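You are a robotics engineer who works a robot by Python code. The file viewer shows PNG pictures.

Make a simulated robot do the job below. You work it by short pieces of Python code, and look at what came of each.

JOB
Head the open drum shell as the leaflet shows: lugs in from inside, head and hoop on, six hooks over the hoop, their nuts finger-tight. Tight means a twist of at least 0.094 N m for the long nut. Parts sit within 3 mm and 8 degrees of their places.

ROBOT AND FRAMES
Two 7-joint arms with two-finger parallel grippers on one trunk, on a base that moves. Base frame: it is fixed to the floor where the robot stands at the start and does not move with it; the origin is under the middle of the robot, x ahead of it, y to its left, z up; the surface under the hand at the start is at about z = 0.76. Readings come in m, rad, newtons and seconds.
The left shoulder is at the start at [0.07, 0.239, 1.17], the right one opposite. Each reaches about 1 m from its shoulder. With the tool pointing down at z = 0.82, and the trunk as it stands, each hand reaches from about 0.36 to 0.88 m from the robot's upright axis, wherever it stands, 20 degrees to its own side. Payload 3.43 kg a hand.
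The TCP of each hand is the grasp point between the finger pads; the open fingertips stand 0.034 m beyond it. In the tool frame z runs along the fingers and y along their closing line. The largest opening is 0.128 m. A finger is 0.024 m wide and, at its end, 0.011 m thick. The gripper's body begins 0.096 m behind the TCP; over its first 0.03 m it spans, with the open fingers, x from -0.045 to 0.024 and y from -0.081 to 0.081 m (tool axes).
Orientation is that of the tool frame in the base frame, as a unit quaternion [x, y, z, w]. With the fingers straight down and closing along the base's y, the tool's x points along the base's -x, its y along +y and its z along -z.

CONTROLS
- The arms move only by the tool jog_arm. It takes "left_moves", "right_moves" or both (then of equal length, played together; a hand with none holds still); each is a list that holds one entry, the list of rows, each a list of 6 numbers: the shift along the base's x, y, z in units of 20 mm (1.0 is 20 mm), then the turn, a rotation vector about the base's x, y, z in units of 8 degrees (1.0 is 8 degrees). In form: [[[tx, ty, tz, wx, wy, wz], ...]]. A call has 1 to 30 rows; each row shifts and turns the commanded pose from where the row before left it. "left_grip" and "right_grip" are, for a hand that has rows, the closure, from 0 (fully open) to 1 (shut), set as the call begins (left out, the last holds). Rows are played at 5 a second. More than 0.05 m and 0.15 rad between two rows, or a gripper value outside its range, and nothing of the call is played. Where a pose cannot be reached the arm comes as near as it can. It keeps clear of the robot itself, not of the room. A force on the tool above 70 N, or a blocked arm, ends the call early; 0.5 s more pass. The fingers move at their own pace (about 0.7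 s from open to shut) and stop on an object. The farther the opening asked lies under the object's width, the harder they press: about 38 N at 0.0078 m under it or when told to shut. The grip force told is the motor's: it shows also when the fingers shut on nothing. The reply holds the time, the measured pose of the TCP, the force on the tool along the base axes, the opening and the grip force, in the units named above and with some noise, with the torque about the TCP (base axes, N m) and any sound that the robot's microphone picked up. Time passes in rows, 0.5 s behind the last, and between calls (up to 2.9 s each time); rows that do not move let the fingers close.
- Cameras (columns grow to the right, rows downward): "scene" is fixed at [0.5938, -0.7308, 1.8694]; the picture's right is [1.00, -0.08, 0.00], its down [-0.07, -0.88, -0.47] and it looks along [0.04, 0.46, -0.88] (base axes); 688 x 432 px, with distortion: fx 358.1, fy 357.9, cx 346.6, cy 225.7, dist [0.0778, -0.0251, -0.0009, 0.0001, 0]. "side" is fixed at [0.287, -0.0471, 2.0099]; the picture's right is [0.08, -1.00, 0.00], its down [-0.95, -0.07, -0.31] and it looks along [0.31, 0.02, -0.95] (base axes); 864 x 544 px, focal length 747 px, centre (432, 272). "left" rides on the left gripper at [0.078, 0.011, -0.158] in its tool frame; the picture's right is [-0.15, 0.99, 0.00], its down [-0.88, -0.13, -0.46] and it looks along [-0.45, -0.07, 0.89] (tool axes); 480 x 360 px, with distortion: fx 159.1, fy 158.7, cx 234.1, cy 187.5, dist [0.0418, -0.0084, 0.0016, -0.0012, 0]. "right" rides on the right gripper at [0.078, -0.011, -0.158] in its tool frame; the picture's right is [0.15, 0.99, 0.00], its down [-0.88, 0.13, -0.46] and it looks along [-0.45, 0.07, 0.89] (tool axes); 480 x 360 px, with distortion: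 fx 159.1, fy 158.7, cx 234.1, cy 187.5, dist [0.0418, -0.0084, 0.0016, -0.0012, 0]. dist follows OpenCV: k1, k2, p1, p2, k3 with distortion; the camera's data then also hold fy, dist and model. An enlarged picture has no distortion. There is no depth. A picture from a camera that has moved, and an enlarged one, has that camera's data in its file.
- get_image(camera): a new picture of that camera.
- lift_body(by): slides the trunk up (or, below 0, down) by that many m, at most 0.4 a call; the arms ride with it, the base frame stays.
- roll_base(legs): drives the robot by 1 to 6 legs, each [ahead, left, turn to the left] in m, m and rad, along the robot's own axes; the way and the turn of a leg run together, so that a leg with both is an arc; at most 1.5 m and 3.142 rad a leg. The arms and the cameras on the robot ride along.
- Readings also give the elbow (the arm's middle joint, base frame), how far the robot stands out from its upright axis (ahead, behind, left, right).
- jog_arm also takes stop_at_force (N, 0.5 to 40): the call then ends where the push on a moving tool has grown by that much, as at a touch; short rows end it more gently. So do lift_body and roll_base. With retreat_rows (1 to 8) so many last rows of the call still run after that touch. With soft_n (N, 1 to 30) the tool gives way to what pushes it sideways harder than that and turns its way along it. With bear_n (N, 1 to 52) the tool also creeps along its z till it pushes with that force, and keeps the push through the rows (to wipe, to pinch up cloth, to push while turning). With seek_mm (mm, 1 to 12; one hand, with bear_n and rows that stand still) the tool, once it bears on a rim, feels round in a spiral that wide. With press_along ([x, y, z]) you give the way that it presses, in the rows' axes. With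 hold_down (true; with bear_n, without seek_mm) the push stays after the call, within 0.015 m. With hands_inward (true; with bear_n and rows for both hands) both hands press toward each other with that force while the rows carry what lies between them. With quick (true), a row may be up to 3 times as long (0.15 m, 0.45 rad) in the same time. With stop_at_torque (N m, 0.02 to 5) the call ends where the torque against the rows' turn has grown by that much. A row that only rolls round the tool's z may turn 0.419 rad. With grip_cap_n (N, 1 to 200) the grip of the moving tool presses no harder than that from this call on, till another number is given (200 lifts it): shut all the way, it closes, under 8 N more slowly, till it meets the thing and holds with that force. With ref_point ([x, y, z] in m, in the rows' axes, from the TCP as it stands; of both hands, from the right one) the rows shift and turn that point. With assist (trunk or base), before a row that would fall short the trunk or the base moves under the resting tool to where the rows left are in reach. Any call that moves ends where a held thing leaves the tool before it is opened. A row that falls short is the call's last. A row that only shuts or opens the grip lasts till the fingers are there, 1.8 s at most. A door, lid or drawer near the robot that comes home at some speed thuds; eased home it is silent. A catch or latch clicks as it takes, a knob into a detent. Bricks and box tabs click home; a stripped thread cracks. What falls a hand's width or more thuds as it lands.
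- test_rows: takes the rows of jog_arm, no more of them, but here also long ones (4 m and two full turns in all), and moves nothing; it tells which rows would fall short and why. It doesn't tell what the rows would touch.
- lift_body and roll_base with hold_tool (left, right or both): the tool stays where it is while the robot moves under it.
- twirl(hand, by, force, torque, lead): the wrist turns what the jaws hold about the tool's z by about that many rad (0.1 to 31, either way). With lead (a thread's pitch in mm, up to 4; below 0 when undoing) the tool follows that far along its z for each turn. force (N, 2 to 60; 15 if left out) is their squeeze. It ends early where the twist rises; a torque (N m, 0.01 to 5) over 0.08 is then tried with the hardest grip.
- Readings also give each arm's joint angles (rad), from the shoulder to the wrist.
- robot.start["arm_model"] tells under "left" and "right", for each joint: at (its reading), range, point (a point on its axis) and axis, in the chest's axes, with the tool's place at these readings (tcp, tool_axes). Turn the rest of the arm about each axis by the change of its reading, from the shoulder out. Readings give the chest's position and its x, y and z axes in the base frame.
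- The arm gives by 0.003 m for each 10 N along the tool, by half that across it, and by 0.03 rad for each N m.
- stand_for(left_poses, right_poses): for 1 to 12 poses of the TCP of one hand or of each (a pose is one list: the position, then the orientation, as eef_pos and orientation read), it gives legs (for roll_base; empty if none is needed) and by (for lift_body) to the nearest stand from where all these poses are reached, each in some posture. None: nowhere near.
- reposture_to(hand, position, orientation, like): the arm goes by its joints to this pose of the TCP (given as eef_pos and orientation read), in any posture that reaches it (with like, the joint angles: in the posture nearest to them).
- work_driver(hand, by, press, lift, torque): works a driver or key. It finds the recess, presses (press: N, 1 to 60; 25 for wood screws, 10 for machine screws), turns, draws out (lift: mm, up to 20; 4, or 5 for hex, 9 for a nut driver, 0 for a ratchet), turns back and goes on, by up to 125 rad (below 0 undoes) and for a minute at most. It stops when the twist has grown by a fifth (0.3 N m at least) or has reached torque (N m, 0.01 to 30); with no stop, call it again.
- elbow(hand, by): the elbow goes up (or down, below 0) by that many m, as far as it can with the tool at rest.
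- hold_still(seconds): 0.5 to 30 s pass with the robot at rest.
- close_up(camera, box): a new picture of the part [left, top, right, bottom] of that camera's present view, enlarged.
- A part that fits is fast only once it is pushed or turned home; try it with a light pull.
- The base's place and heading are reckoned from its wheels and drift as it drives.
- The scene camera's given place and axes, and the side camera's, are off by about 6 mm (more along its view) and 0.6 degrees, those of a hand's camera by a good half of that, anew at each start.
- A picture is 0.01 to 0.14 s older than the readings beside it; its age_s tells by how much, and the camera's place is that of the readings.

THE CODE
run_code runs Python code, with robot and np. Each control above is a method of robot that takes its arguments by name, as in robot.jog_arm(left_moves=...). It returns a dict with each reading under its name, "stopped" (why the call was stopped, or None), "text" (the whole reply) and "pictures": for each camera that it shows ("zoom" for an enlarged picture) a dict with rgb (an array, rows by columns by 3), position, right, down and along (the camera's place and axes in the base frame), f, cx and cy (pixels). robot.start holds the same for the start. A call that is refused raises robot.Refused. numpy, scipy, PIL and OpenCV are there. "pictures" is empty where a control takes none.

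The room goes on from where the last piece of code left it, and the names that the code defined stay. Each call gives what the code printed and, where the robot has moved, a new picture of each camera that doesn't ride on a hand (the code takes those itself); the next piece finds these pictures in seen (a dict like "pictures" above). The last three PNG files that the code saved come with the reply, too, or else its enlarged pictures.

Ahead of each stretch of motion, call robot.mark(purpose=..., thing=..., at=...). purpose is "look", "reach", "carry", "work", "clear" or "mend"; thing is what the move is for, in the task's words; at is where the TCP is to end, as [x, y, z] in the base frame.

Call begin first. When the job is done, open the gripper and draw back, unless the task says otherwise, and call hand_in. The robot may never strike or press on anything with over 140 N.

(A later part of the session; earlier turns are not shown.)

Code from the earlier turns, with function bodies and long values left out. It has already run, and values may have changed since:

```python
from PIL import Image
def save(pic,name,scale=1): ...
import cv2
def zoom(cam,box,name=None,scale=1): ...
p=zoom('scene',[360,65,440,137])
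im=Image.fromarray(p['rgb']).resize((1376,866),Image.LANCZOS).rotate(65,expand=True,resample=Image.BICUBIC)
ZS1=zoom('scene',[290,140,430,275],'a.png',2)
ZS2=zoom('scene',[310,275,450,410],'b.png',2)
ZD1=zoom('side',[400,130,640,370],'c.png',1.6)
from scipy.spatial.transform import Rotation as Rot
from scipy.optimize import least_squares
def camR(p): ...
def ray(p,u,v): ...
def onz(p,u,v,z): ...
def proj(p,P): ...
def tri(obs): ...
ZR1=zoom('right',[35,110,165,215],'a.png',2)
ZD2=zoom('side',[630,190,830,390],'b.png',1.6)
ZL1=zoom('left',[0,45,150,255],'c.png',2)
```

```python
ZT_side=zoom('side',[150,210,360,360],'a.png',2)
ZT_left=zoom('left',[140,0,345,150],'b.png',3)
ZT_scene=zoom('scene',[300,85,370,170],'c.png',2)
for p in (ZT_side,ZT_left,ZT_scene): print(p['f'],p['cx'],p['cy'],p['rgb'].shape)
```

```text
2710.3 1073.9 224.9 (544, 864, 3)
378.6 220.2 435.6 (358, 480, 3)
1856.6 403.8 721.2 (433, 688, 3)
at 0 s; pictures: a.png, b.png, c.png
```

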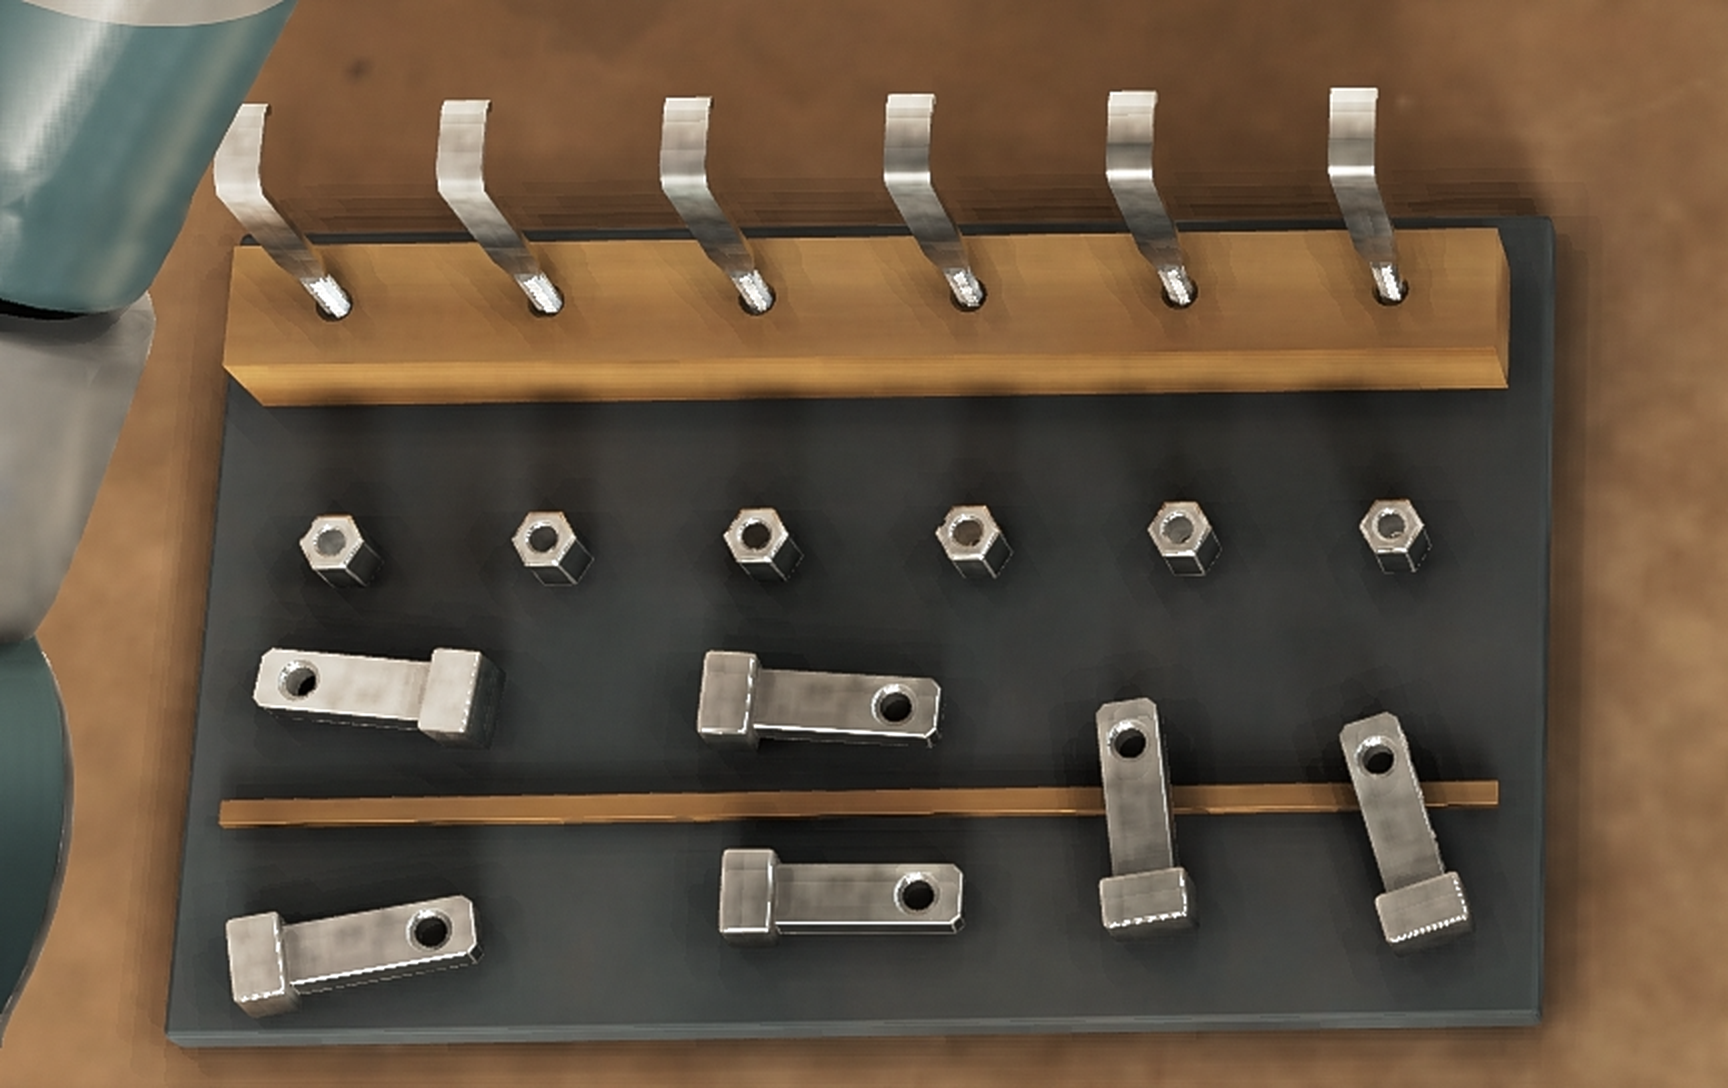

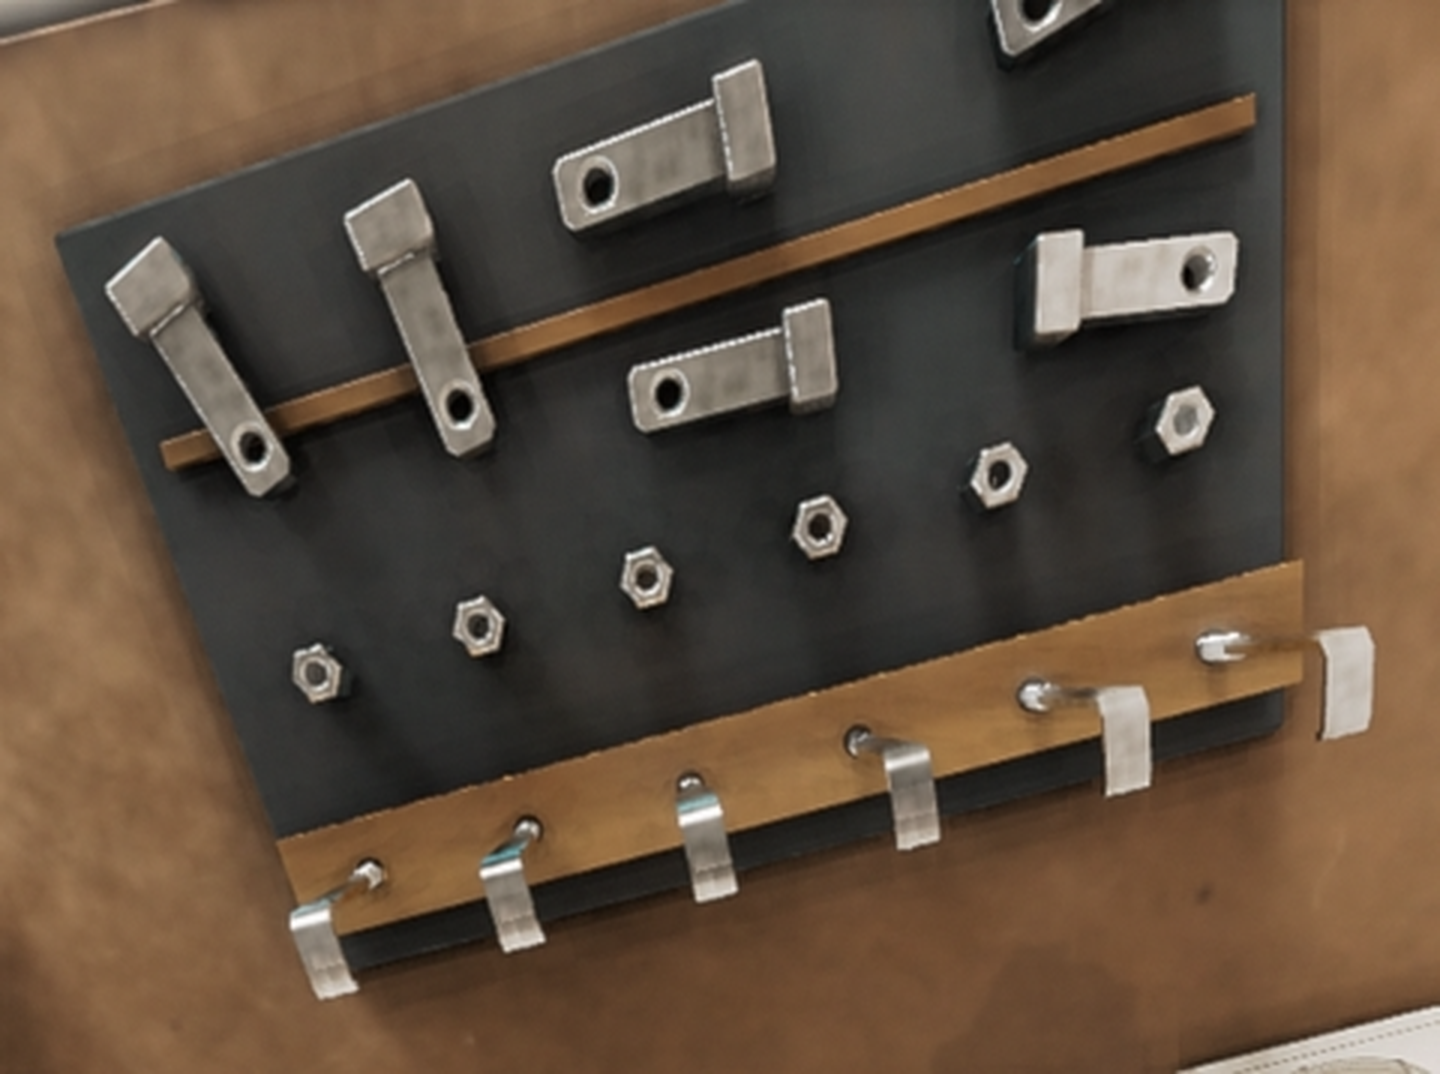

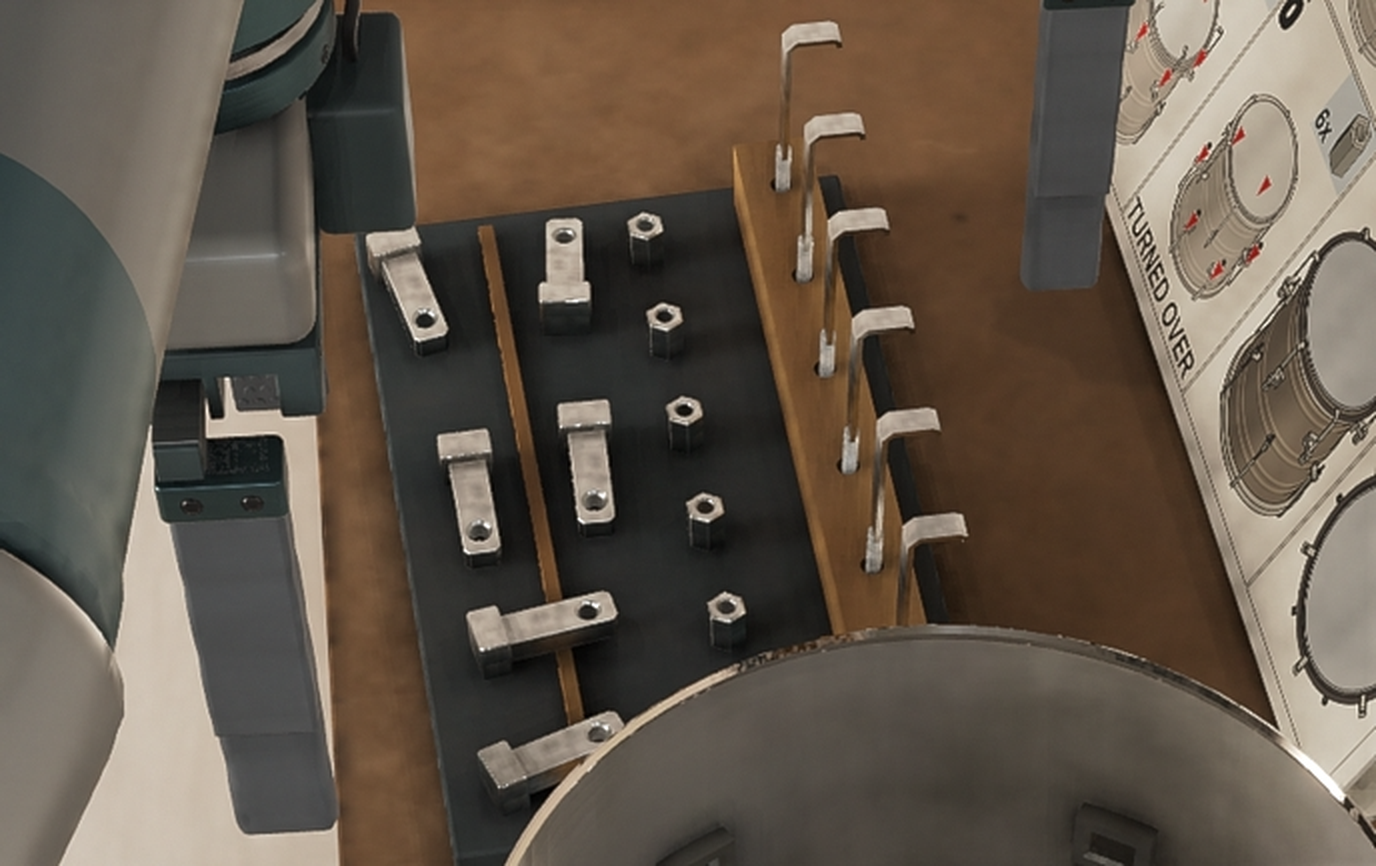

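```python
ZT_right=zoom('right',[280,140,390,222],'a.png',3)
ZK_side=zoom('side',[440,135,610,242],'b.png',2)
ZK_right=zoom('right',[150,130,270,240],'c.png',3)
```

```text
at 0 s; pictures: a.png, b.png, c.png
```

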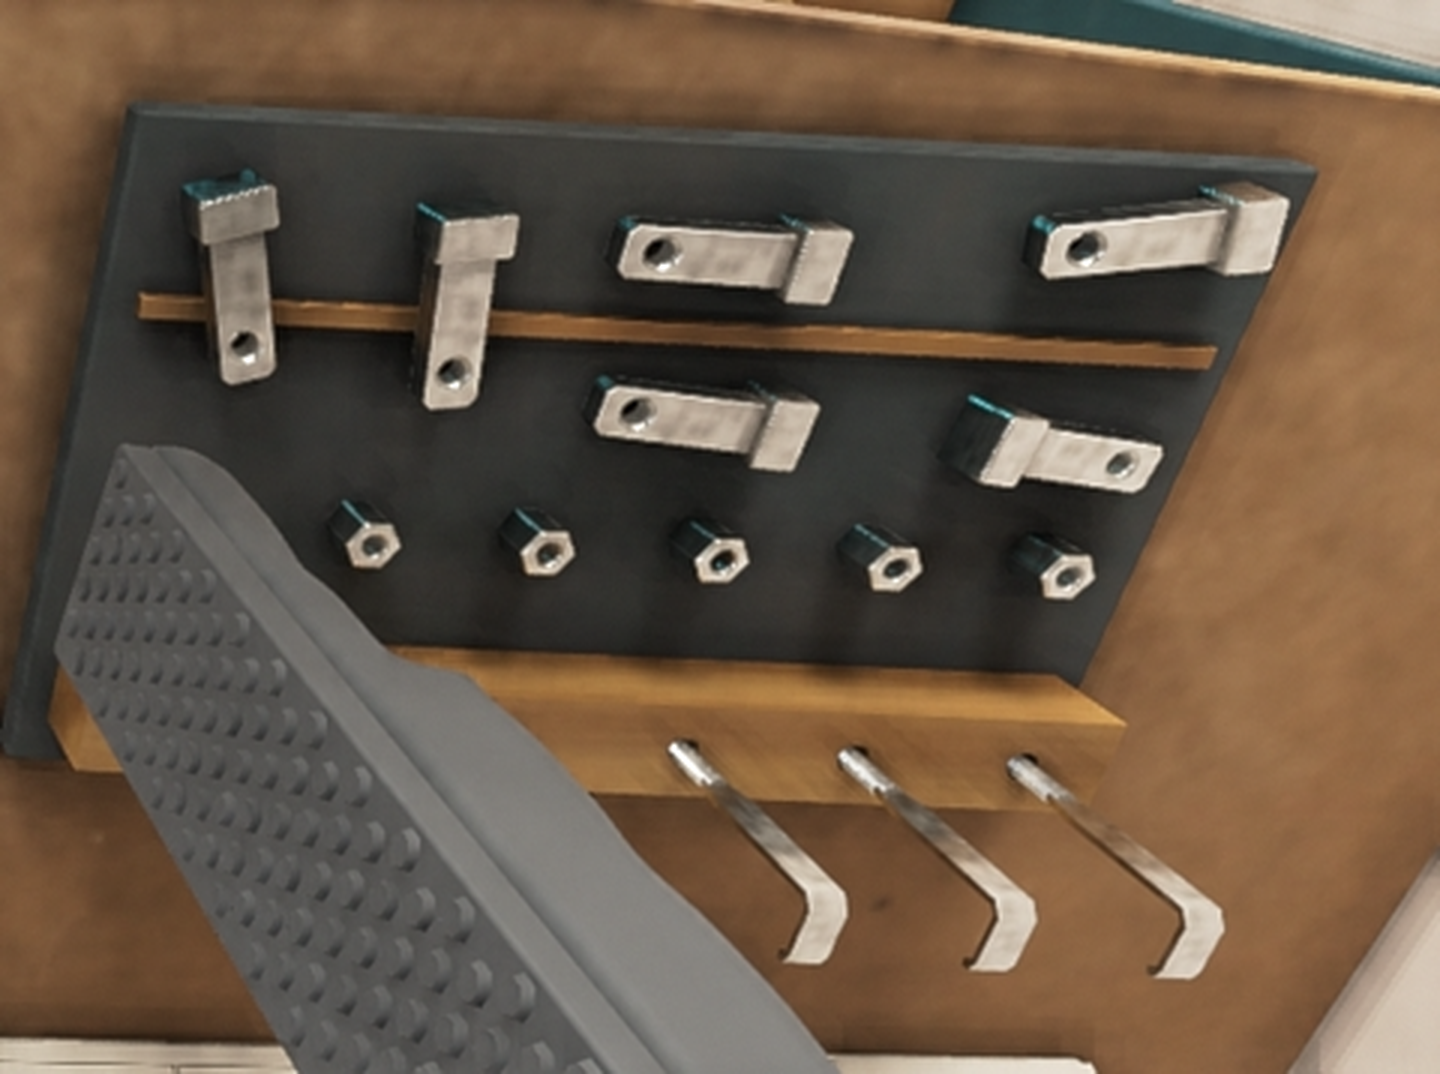

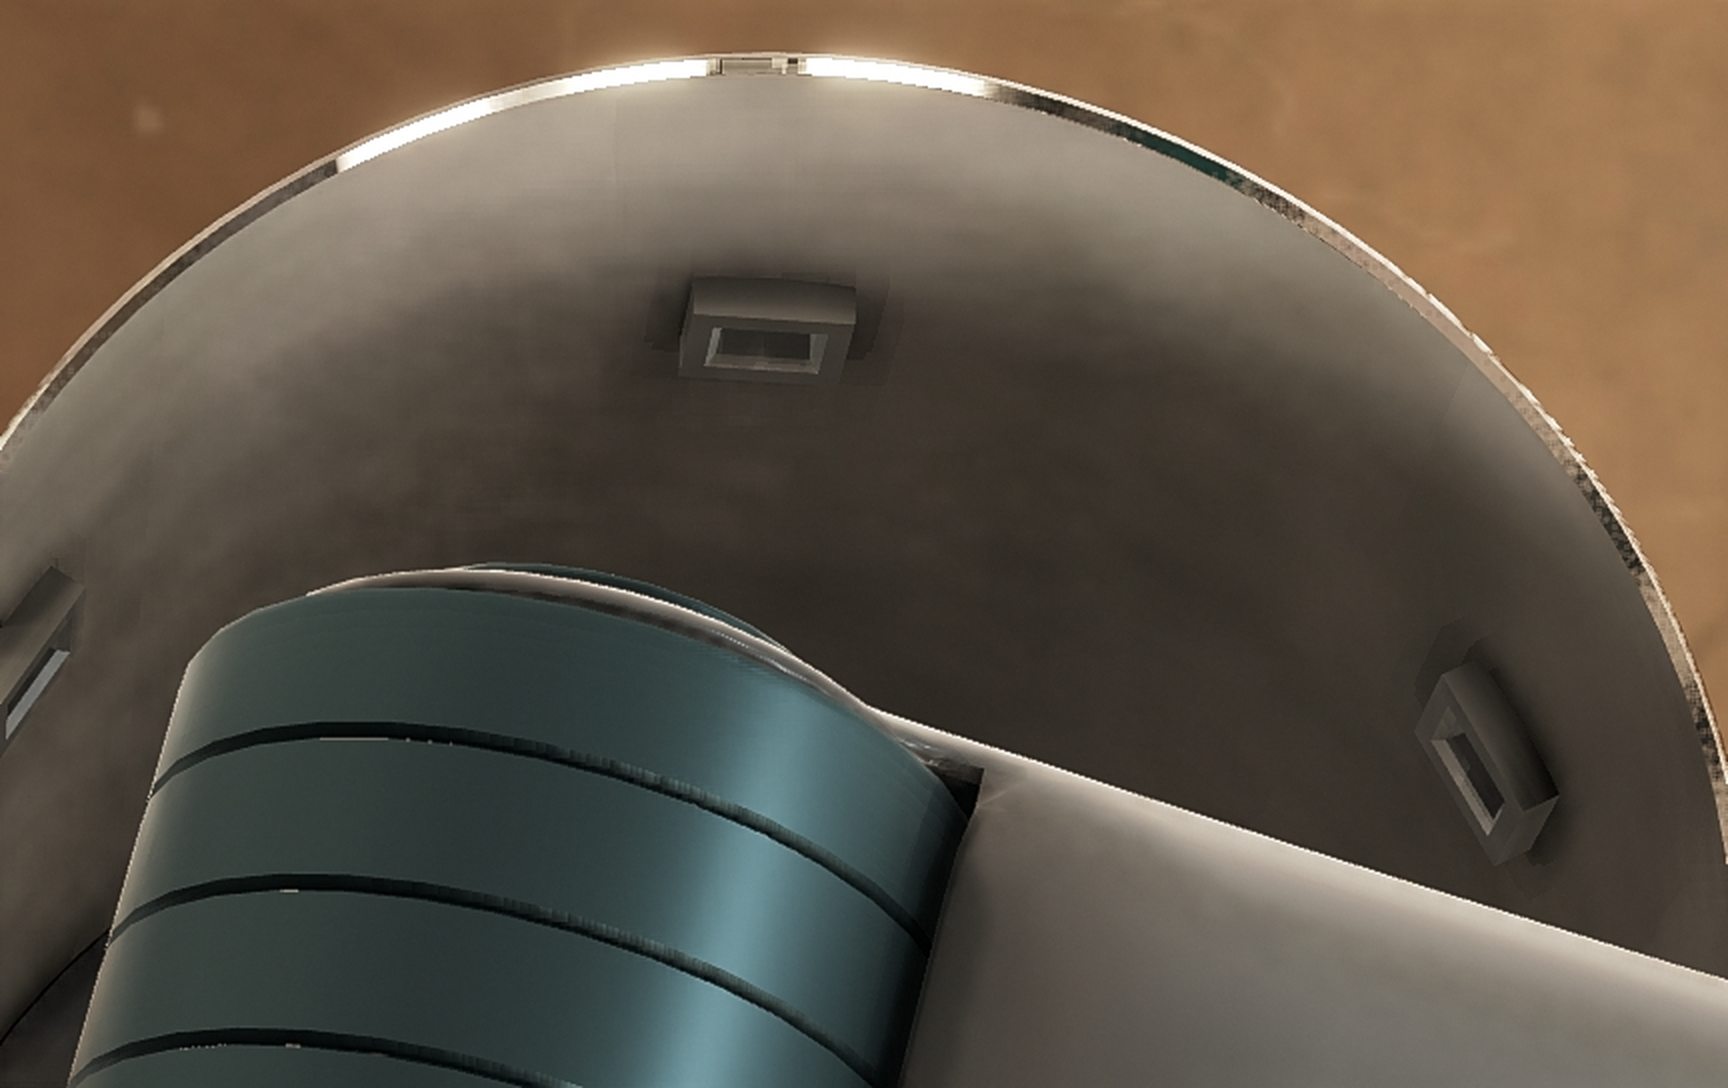

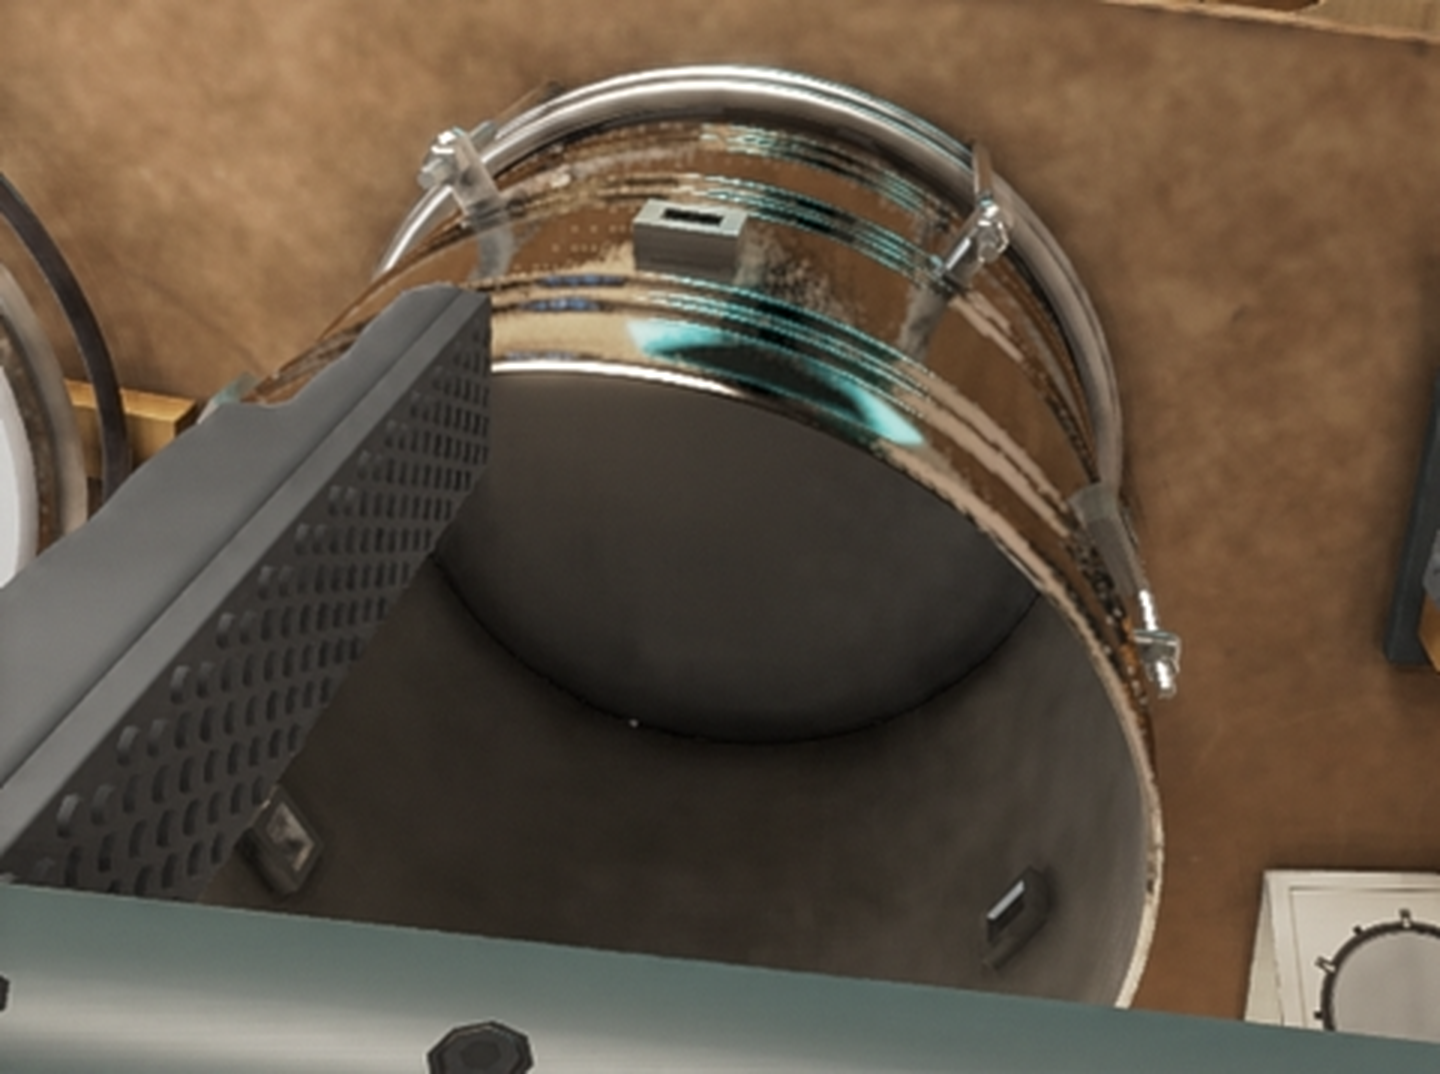

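```python
S0=robot.start
def pose(r,h): return np.array(r[h+'_eef_pos'],float),Rot.from_quat(r[h+'_orientation']).as_matrix()
OBS=[] # (name, cam, pic, u, v, sigma_px)
def add(cam,pic,s,d,sig=1.0):
    for k,(u,v) in d.items(): OBS.append((k,cam,pic,u/s,v/s,sig))
add('side',ZT_side,2,dict(n0=(328,541),n1=(541,538),n2=(754,535),n3=(966,531),n4=(1177,527),n5=(1389,525),A=(297,680),B=(428,930),C=(893,704),D=(915,893),E=(1129,741),F=(1376,757),r0=(220,803),r1=(1497,783),spot=(357,68)))
add('left',ZT_left,3,dict(n0=(1185,420),n1=(999,474),n2=(820,526),n3=(647,577),n4=(479,626),n5=(317,673),A=(1199,270),C=(667,395),D=(597,185),E=(459,406),F=(251,449),spot=(1205,895)),0.6)
add('scene',ZT_scene,2,dict(n0=(645,224),n1=(664,315),n2=(684,409),n3=(705,506),n4=(726,606),A=(564,236),B=(425,318),C=(593,499),D=(479,530),E=(589,609),F=(599,732),spot=(959,216)))
add('right',ZT_right,3,dict(n0=(1068,577),n1=(895,568),n2=(722,560),n3=(548,552),n4=(373,543),A=(1122,463),B=(1087,249),C=(639,413),D=(663,253),E=(454,374),F=(244,348),spot=(882,903)),0.6)
add('scene',ZS2,2,dict(b0=(686,334),b1=(692,407),g0=(749,323),g1=(757,415)))
add('right',ZR1,2,dict(b0=(471,459),b1=(404,449),g0=(489,510),g1=(406,502)))
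add('side',ZD2,1.6,dict(g0=(743,274),g1=(846,285)))
OBS=[o for o in OBS if o[0] not in('r0','r1')]
CAL={c:np.zeros(6) for c in('side','scene','left','right')}
def corr(p,cam,cal=None):
    c=CAL[cam] if cal is None else cal
    R=camR(p); q=dict(p); R2=Rot.from_rotvec(c[3:]).as_matrix()@R
    q['right'],q['down'],q['along']=R2; q['position']=np.array(p['position'])+R.T@c[:3]; return q
KNOWN={}
def bundle():
    names=sorted({o[0] for o in OBS if o[0] not in KNOWN}); cams=list(CAL)
    P0=np.array([tri([(corr(o[2],o[1]),o[3],o[4]) for o in OBS if o[0]==n])[0] for n in names])
    def res(x):
        cal={c:x[6*i:6*i+6] for i,c in enumerate(cams)}; P=dict(zip(names,x[24:].reshape(-1,3))); P.update(KNOWN)
        out=[];cache={}
        for n,c,p,u,v,s in OBS:
            if id(p) not in cache: cache[id(p)]=corr(p,c,cal[c])
            out+=list((proj(cache[id(p)],P[n])[0]-[u,v])/s)
        for c in cams:
            k=1 if c in('side','scene') else .55
            out+=list(cal[c][:3]/(np.array([.004,.004,.007])*k))+list(cal[c][3:]/(np.radians(.4)*k))
        return np.array(out)
    s=least_squares(res,np.r_[np.concatenate([CAL[c] for c in cams]),P0.ravel()],x_scale=1e-3,loss='soft_l1',f_scale=2)
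    for i,c in enumerate(cams): CAL[c]=s.x[6*i:6*i+6]; print(c,CAL[c][:3]*1000,np.degrees(CAL[c][3:]))
    r=res(s.x)[:2*len(OBS)].reshape(-1,2); print('rms',np.sqrt((r**2).mean()),[(o[0],o[1],e.round(1)) for o,e in zip(OBS,r) if np.abs(e).max()>2])
    return dict(zip(names,s.x[24:].reshape(-1,3)))
PT=bundle()
for k,v in PT.items(): print(k,v)
for h in('left','right'):
    p,R=pose(S0,h); print(h,proj(corr(ZT_scene,'scene'),[p+R@[x,y,.034] for x in(-.012,.012) for y in(-.075,-.064)])*2)
```

```text
side [-0.3564  0.0587 -3.0171] [ 0.1749 -0.3116  0.1471]
scene [ 2.0561 -2.8238  6.0694] [-0.423  -0.2312  0.2351]
left [ 0.734   0.6477 -0.2363] [ 0.0168  0.0286 -0.0201]
right [-1.5515 -1.6032 -0.5749] [-0.0328 -0.0124 -0.1218]
rms 0.3448163574953989 []
A [0.5918 0.4058 0.7837]
B [0.5352 0.3643 0.7844]
C [0.597  0.2652 0.7848]
D [0.5527 0.2534 0.7845]
E [0.5921 0.2088 0.7878]
F [0.5931 0.1504 0.7877]
b0 [ 0.7131 -0.5023  0.8285]
b1 [ 0.7121 -0.5333  0.8287]
g0 [ 0.7413 -0.4996  0.8284]
g1 [ 0.7399 -0.5386  0.8296]
n0 [0.6243 0.4017 0.791 ]
n1 [0.629  0.3521 0.7909]
n2 [0.6337 0.3025 0.791 ]
n3 [0.6385 0.253  0.791 ]
n4 [0.6433 0.2035 0.7909]
n5 [0.648  0.154  0.7913]
spot [0.7538 0.4277 0.762 ]
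left [[1099.2072  291.0973]
 [1095.3707  266.4262]
 [1025.8614  294.8634]
 [1022.3349  270.1553]]
right [[329.1427 839.6911]
 [328.5032 803.9333]
 [231.0279 845.1484]
 [230.9426 809.3202]]
at 0 s; pictures: none, as the robot has not moved
```

```python
def C(p,cam): return corr(p,cam)
def fitcircle(obs,x0,fixz=None):
    def res(x):
        z=x[2] if fixz is None else fixz
        return [np.hypot(*(onz(p,u,v,z)[:2]-x[:2]))-x[3] for p,u,v in obs]
    s=least_squares(res,x0); return s.x,np.abs(s.fun).max()
cS1=C(ZS1,'scene');cD1=C(ZD1,'side');cKr=C(ZK_right,'right');cKs=C(ZK_side,'side')
obs=[(cS1,u/2,v/2) for u,v in [(690,42),(392,290),(998,290),(690,543),(480,122),(900,113),(478,470),(900,487)]]
obs+=[(cKs,u/2,v/2) for u,v in [(760,52),(335,152),(0,437),(1230,163),(1500,362),(1700,690)]]
obs+=[(cD1,u/1.6,v/1.6) for u,v in [(345,335),(1026,355)]]
obs+=[(cKr,u/3,v/3) for u,v in [(500,360),(1164,850),(1135,1005)]]
print(fitcircle(obs,[.65,-.13,.98,.13]))
# sockets: inner face centres
print('far',tri([(cKs,767/2,350/2),(cS1,957/2,362/2)]))
print('far-left',tri([(cD1,409/1.6,262/1.6),(cS1,792/2,182/2),(cKr,1005/3,912/3)]))
print('far-right',tri([(cKs,1467/2,780/2),(cKr,290/3,836/3)]))
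print('near outer',tri([(cKr,693/3,215/3),(cD1,654/1.6,743/1.6)]))
cT=C(ZT_side,'side');cL=C(ZT_left,'left');cTs=C(ZT_scene,'scene');cTr=C(ZT_right,'right')
# lug D corners
for nm,a,b in [('head back far',(725,851),(775,165)),('head back near',(721,930),(757,60)),('head front far',(775,851),(728,183)),('head front near',(771,930),(713,77)),('tip far',(963,868),(567,225)),('tip near',(961,918),(555,165))]:
    print(nm,tri([(cT,a[0]/2,a[1]/2),(cL,b[0]/3,b[1]/3)]))
print('mat corner',tri([(cT,1538/2,1010/2),(cL,57/3,238/3),(cTr,128/3,115/3)]))
print('hook0 end',tri([(cL,1344/3,737/3),(cTs,840/2,28/2),(cTr,1178/3,976/3)]))
print('hook0 hole',tri([(cT,335/2,303/2),(cTs,780/2,184/2),(cTr,1022/3,765/3)]))
print('hook1 hole',tri([(cT,546/2,300/2),(cTs,802/2,274/2),(cTr,853/3,756/3),(cL,1033/3,696/3)]))
print('hook1 bend',tri([(cT,460/2,185/2),(cTs,808/2,130/2),(cTr,1013/3,900/3),(cL,1120/3,692/3)]))
```

```text
(array([ 0.6872, -0.1441,  1.023 ,  0.1338]), np.float64(0.0026555632923052908))
far (array([ 0.815 , -0.1435,  0.9397]), [0.0012, 0.0012])
far-left (array([ 0.7487, -0.0331,  0.941 ]), [0.0011, 0.0011, 0.001])
far-right (array([ 0.7491, -0.2525,  0.943 ]), [0.0006, 0.0006])
near outer (array([ 0.5555, -0.151 ,  0.8991]), [0.0003, 0.0003])
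head back far (array([0.5576, 0.2974, 0.7907]), [0.0003, 0.0003])
head back near (array([0.5387, 0.2949, 0.7921]), [0.0002, 0.0002])
head front far (array([0.5588, 0.2859, 0.7897]), [0.0, 0.0])
head front near (array([0.5398, 0.284 , 0.791 ]), [0.0004, 0.0004])
tip far (array([0.5593, 0.2439, 0.7841]), [0.0005, 0.0005])
tip near (array([0.5475, 0.2428, 0.7838]), [0.0007, 0.0007])
mat corner (array([0.5392, 0.108 , 0.7714]), [0.0003, 0.0016, 0.0016])
hook0 end (array([0.7012, 0.4096, 0.8753]), [0.001, 0.0009, 0.0011])
hook0 hole (array([0.6785, 0.4061, 0.8042]), [0.0002, 0.0001, 0.0002])
hook1 hole (array([0.6837, 0.3575, 0.8031]), [0.0005, 0.0003, 0.0005, 0.0004])
hook1 bend (array([0.6851, 0.357 , 0.8746]), [0.0006, 0.0009, 0.001, 0.0005])
at 0 s; pictures: none, as the robot has not moved
```

```python
import time
AM=S0['arm_model']
def fk(h,q,chest=None,allpts=False):
    m=AM[h]; R=np.eye(3); t=np.zeros(3); pts=[];axs=[]
    for i in range(7):
        a=np.array(m['axis'][i]);a=a/np.linalg.norm(a); p=np.array(m['point'][i])
        pts.append(R@p+t);axs.append(R@a)
        Ri=Rot.from_rotvec(a*(q[i]-m['at'][i])).as_matrix()
        t=R@(p-Ri@p)+t; R=R@Ri
    P=R@np.array(m['tcp'])+t; T=R@np.array(m['tool_axes']).T
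    cp,cR=chest if chest is not None else CH
    if allpts: return cp+cR@P,cR@T,np.array([cp+cR@x for x in pts]),np.array([cR@x for x in axs])
    return cp+cR@P,cR@T
def chest(r): return np.array(r['chest position']),np.array(r['chest axes']).T
CH=chest(S0)
for h in('left','right'):
    print(fk(h,S0[h+'_joint angles'],allpts=True))
ZA=zoom('scene',[320,150,380,188],'a.png',2)
ZB=zoom('scene',[325,218,410,262],'b.png',2)
ZC=zoom('scene',[300,110,350,141],'c.png',2)
```

```text
(array([0.7478, 0.2403, 1.0159]), array([[-1.    , -0.0027,  0.0036],
       [-0.0027,  1.    ,  0.0005],
       [-0.0036,  0.0005, -1.    ]]), array([[0.0698, 0.1635, 1.1696],
       [0.0698, 0.2397, 1.1695],
       [0.1863, 0.2899, 1.1486],
       [0.4714, 0.3833, 1.118 ],
       [0.574 , 0.3521, 1.1523],
       [0.747 , 0.2402, 1.2519],
       [0.7472, 0.2402, 1.1969]]), array([[-0.    , -1.    ,  0.    ],
       [ 0.1769, -0.    ,  0.9842],
       [-0.9061, -0.3904,  0.1628],
       [ 0.0995, -0.5709, -0.815 ],
       [-0.7559,  0.4893, -0.435 ],
       [-0.5424, -0.8401, -0.0024],
       [-0.0036, -0.0005,  1.    ]]))
(array([ 0.5102, -0.0826,  1.1679]), array([[-1.    ,  0.0015,  0.0031],
       [ 0.0015,  1.    ,  0.001 ],
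       [-0.0031,  0.001 , -1.    ]]), array([[ 0.0698, -0.1631,  1.1695],
       [ 0.0698, -0.2392,  1.1695],
       [ 0.1704, -0.2978,  1.2241],
       [ 0.4183, -0.4053,  1.3582],
       [ 0.4666, -0.3067,  1.3831],
       [ 0.5095, -0.0829,  1.4039],
       [ 0.5097, -0.0829,  1.3489]]), array([[-0.    , -1.    ,  0.    ],
       [ 0.4769,  0.    , -0.879 ],
       [ 0.7824, -0.4556,  0.4246],
       [-0.4728,  0.009 ,  0.8811],
       [ 0.1876,  0.978 ,  0.0907],
       [-0.9821,  0.1886, -0.0029],
       [ 0.0031,  0.001 , -1.    ]]))
at 0 s; pictures: a.png, b.png, c.png
```

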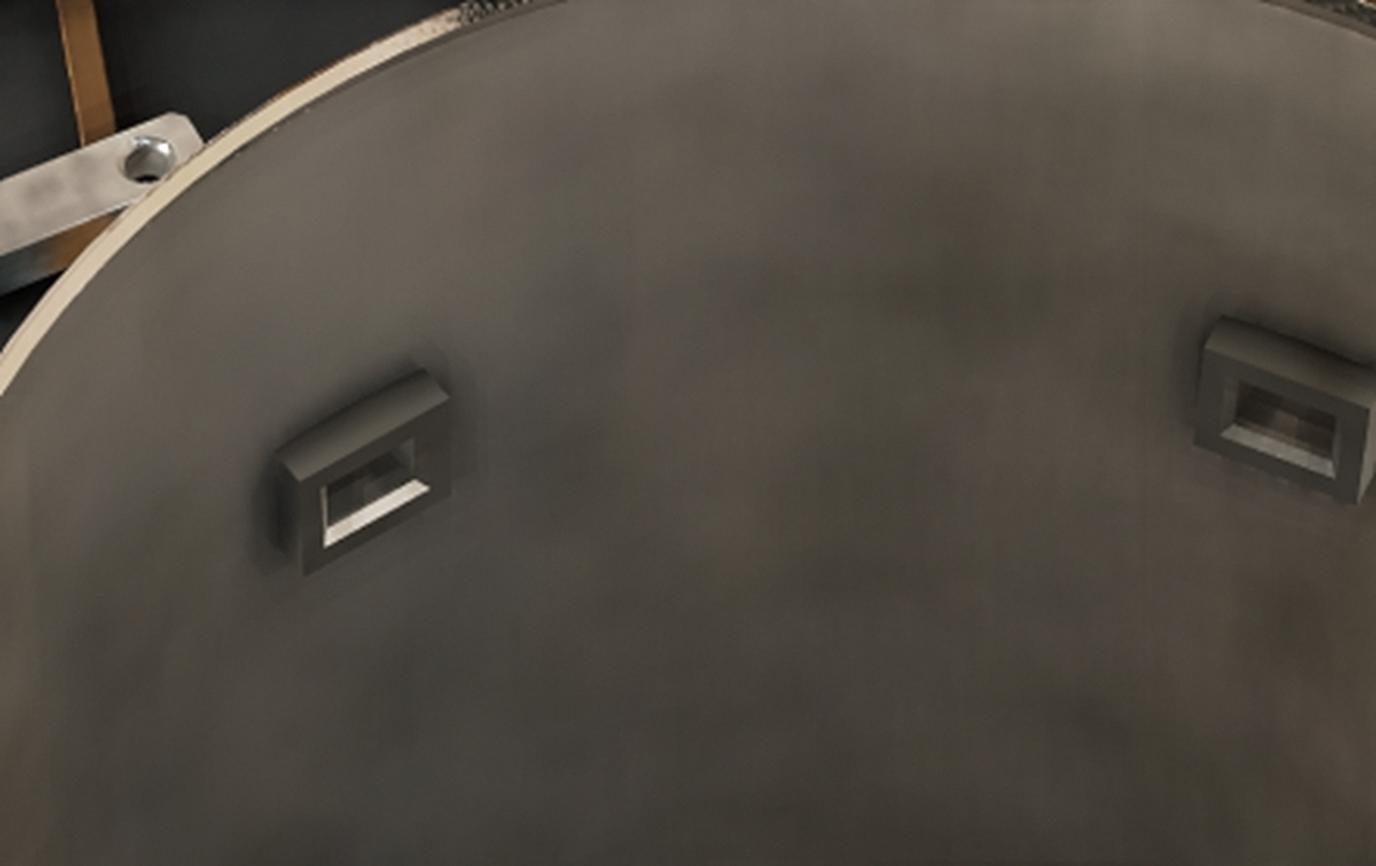

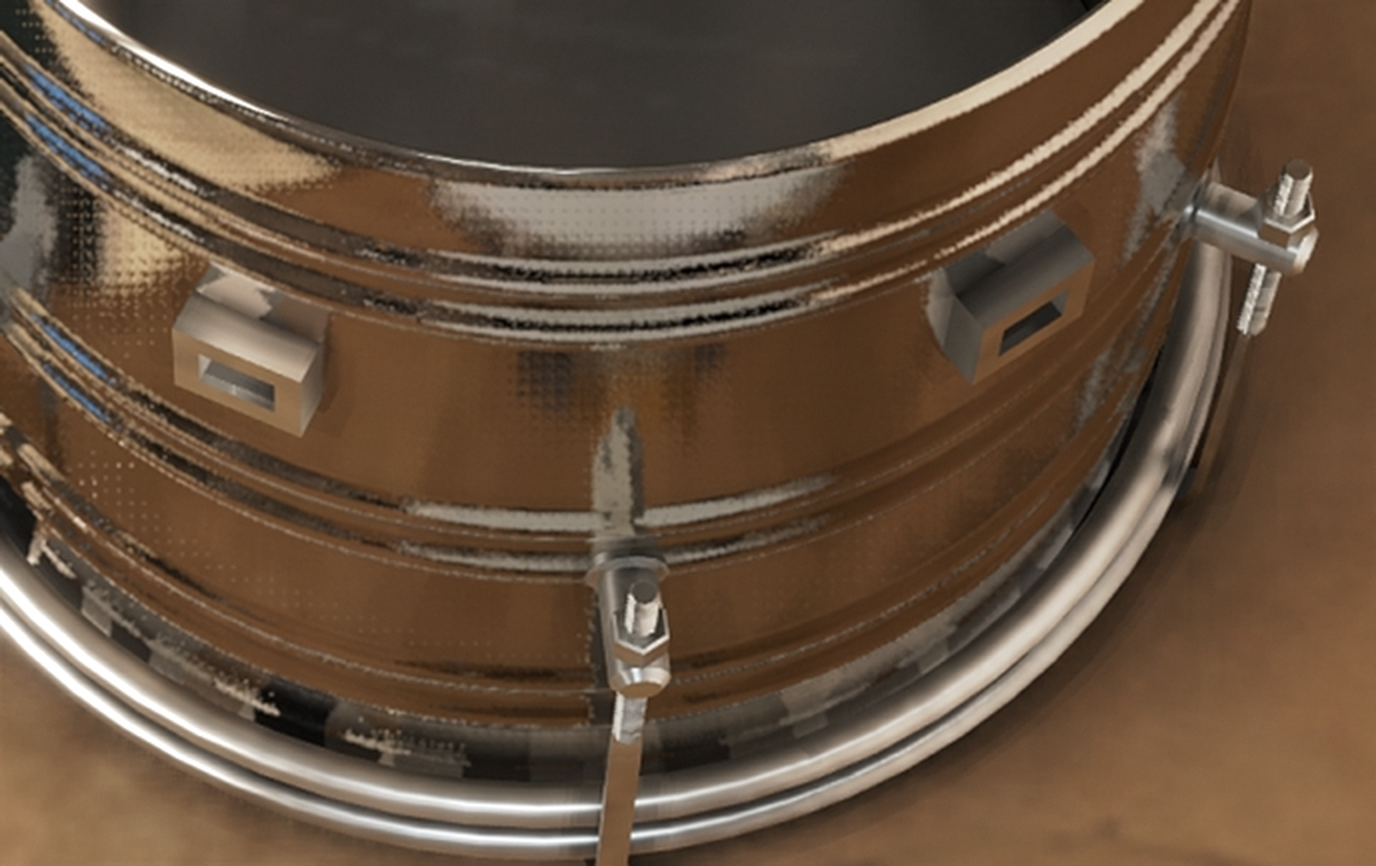

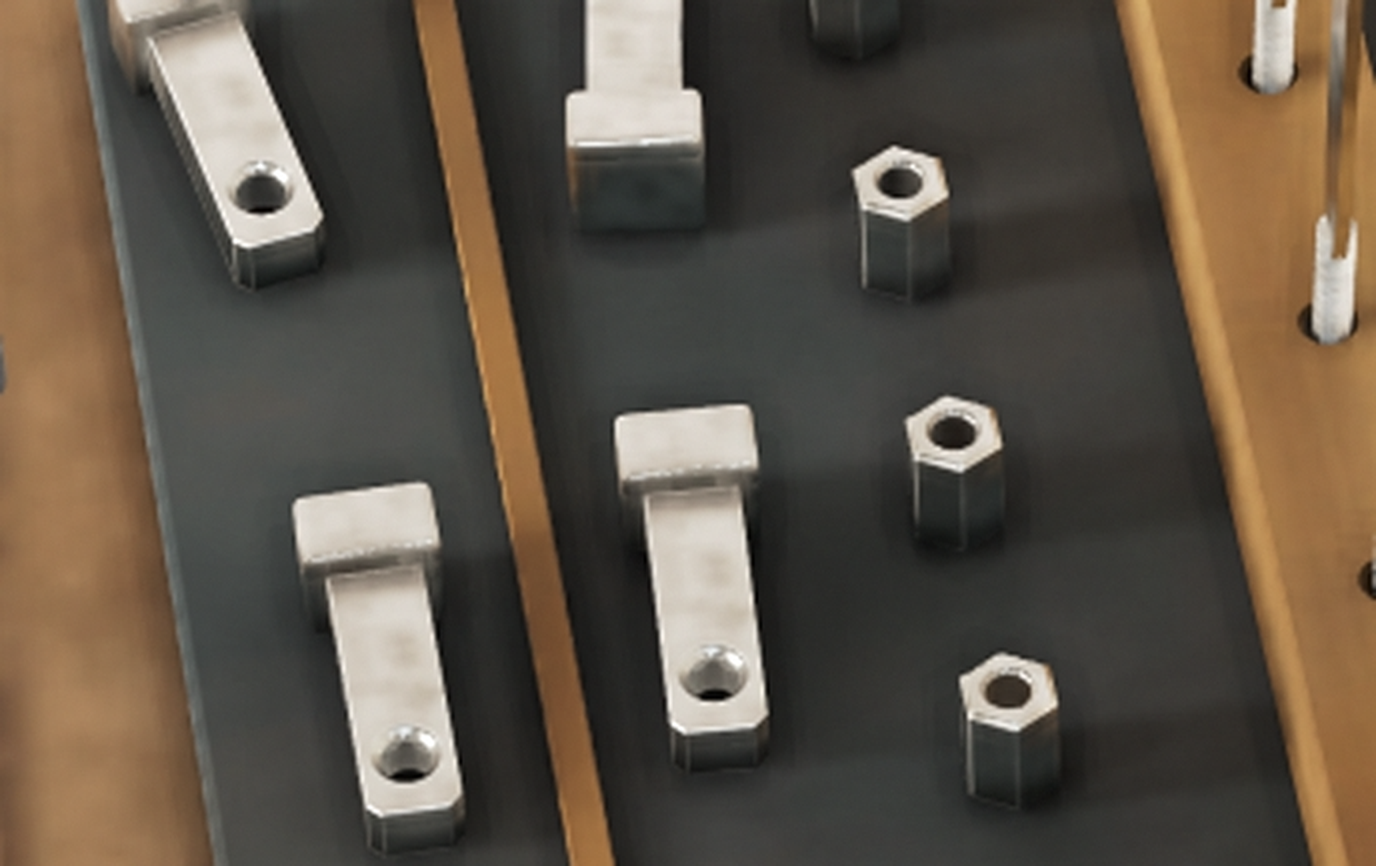

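```python
SOBS=[] # cam,pic,u,v,k,face,st,sz,sig
def addsock(cam,pic,s,k,face,pts,sig=1.0):
    for (st,sz),(u,v) in pts.items(): SOBS.append((cam,pic,u/s,v/s,k,face,st,sz,sig))
addsock('scene',ZA,2,2,0,{(1,1):(299,481),(-1,1):(450,394),(-1,-1):(451,494),(1,-1):(304,576)},1.5)
addsock('scene',ZA,2,1,0,{(1,1):(1203,346),(-1,1):(1372,410),(-1,-1):(1358,503),(1,-1):(1196,442)},1.5)
addsock('scene',ZB,2,4,1,{(-1,1):(174,331),(1,1):(302,381),(1,-1):(301,436),(-1,-1):(175,384)},1.2)
addsock('scene',ZB,2,5,1,{(-1,1):(982,330),(1,1):(1093,259),(1,-1):(1082,312),(-1,-1):(974,384)},1.2)
addsock('side',ZK_side,2,0,0,{(1,1):(686,313),(-1,1):(855,322),(-1,-1):(839,384),(1,-1):(679,375)},1.2)
addsock('side',ZK_side,2,5,0,{(1,1):(1444,676),(-1,1):(1526,815),(-1,-1):(1499,866),(1,-1):(1415,730)},1.2)
addsock('right',ZK_right,3,3,1,{(1,1):(633,229),(-1,1):(740,238),(1,-1):(649,199),(-1,-1):(748,208)},0.7)
addsock('left',ZL1,2,1,1,{(1,1):(272,465),(1,-1):(316,454),(-1,-1):(320,502),(-1,1):(276,519)},0.8)
addsock('left',ZL1,2,2,1,{(1,-1):(46,97),(-1,-1):(123,163),(-1,1):(46,158)},1.0)
DR=np.array([.687,-.144,0.0,.941,.125,.143,.014,.012]) # cx cy th0 zs ri ro W H
def sockpt(D,k,face,st,sz):
    a=D[2]+k*np.pi/3; e=np.array([np.cos(a),np.sin(a),0]); t=np.array([-e[1],e[0],0])
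    return np.array([D[0],D[1],D[3]])+e*D[4+face]+t*st*D[6]+np.array([0,0,sz*D[7]])
def bundle(verbose=True):
    global DR
    names=sorted({o[0] for o in OBS if o[0] not in KNOWN}); cams=list(CAL)
    P0=np.array([tri([(corr(o[2],o[1]),o[3],o[4]) for o in OBS if o[0]==n])[0] for n in names])
    def res(x):
        cal={c:x[6*i:6*i+6] for i,c in enumerate(cams)}; D=x[24:32]; P=dict(zip(names,x[32:].reshape(-1,3))); P.update(KNOWN)
        out=[];cache={}
        def cp(p,c):
            if id(p) not in cache: cache[id(p)]=corr(p,c,cal[c])
            return cache[id(p)]
        for n,c,p,u,v,s in OBS: out+=list((proj(cp(p,c),P[n])[0]-[u,v])/s)
        for c,p,u,v,k,f,st,sz,s in SOBS: out+=list((proj(cp(p,c),sockpt(D,k,f,st,sz))[0]-[u,v])/s)
        for c in cams:
            k=1 if c in('side','scene') else .55
            out+=list(cal[c][:3]/(np.array([.004,.004,.007])*k))+list(cal[c][3:]/(np.radians(.4)*k))
        return np.array(out)
    s=least_squares(res,np.r_[np.concatenate([CAL[c] for c in cams]),DR,P0.ravel()],x_scale=1e-3,loss='soft_l1',f_scale=2)
    for i,c in enumerate(cams): CAL[c]=s.x[6*i:6*i+6]; print(c,CAL[c][:3]*1000,np.degrees(CAL[c][3:]))
    DR=s.x[24:32]; print('DR',DR,np.degrees(DR[2]))
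    r=res(s.x)[:2*(len(OBS)+len(SOBS))].reshape(-1,2); lab=[(o[0],o[1]) for o in OBS]+[(o[0],)+o[4:8] for o in SOBS]
    print('rms',np.sqrt((r**2).mean()),[(o,e.round(1)) for o,e in zip(lab,r) if np.abs(e).max()>2])
    return dict(zip(names,s.x[32:].reshape(-1,3)))
PT=bundle()
for k,v in PT.items(): print(k,v)
cS1=C(ZS1,'scene');cD1=C(ZD1,'side');cKr=C(ZK_right,'right');cKs=C(ZK_side,'side')
obs=[(cS1,u/2,v/2) for u,v in [(690,42),(392,290),(998,290),(690,543)]]
obs+=[(cKs,u/2,v/2) for u,v in [(760,52),(335,152),(0,437),(1230,163),(1500,362),(1700,690)]]
obs+=[(cD1,u/1.6,v/1.6) for u,v in [(345,335),(1026,355)]]
obs+=[(cKr,u/3,v/3) for u,v in [(500,360),(1164,850),(1135,1005)]]
print(fitcircle(obs,[.65,-.13,.98,.13]))
```

```text
side [-0.8169 -1.3595 -2.2804] [ 0.2258 -0.2844  0.1344]
scene [-0.4312 -1.9877  8.2408] [-0.5203 -0.3346  0.2676]
left [ 1.2229  0.9505 -0.1342] [-0.0313 -0.0713  0.0161]
right [-2.2032 -1.6522 -0.8831] [ 0.008  -0.1197 -0.1519]
DR [ 0.6859 -0.1436  0.011   0.9435  0.1263  0.1417  0.0126  0.0108] 0.6286767382272074
rms 0.716244469464543 [(('side', 0, 0, 1, 1), array([ 2.3, -0.1])), (('right', 3, 1, 1, 1), array([ 0.1, -2.9])), (('right', 3, 1, -1, -1), array([0.1, 2.7])), (('left', 1, 1, 1, 1), array([-0.1,  5.7])), (('left', 1, 1, -1, -1), array([-1.4, -2.5]))]
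A [0.5918 0.4064 0.7848]
B [0.5353 0.365  0.7852]
C [0.5972 0.266  0.7854]
D [0.5529 0.2543 0.7849]
E [0.5924 0.2097 0.7882]
F [0.5933 0.1514 0.7879]
b0 [ 0.7126 -0.5008  0.8294]
b1 [ 0.7115 -0.5317  0.8295]
g0 [ 0.7409 -0.4979  0.8293]
g1 [ 0.7395 -0.5369  0.8304]
n0 [0.6243 0.4023 0.7921]
n1 [0.629  0.3528 0.7918]
n2 [0.6338 0.3033 0.7918]
n3 [0.6387 0.2539 0.7915]
n4 [0.6435 0.2044 0.7913]
n5 [0.6483 0.1549 0.7914]
spot [0.7535 0.4282 0.7635]
(array([ 0.6861, -0.1432,  1.0254,  0.1333]), np.float64(0.0007954592734390198))
at 0 s; pictures: none, as the robot has not moved
```

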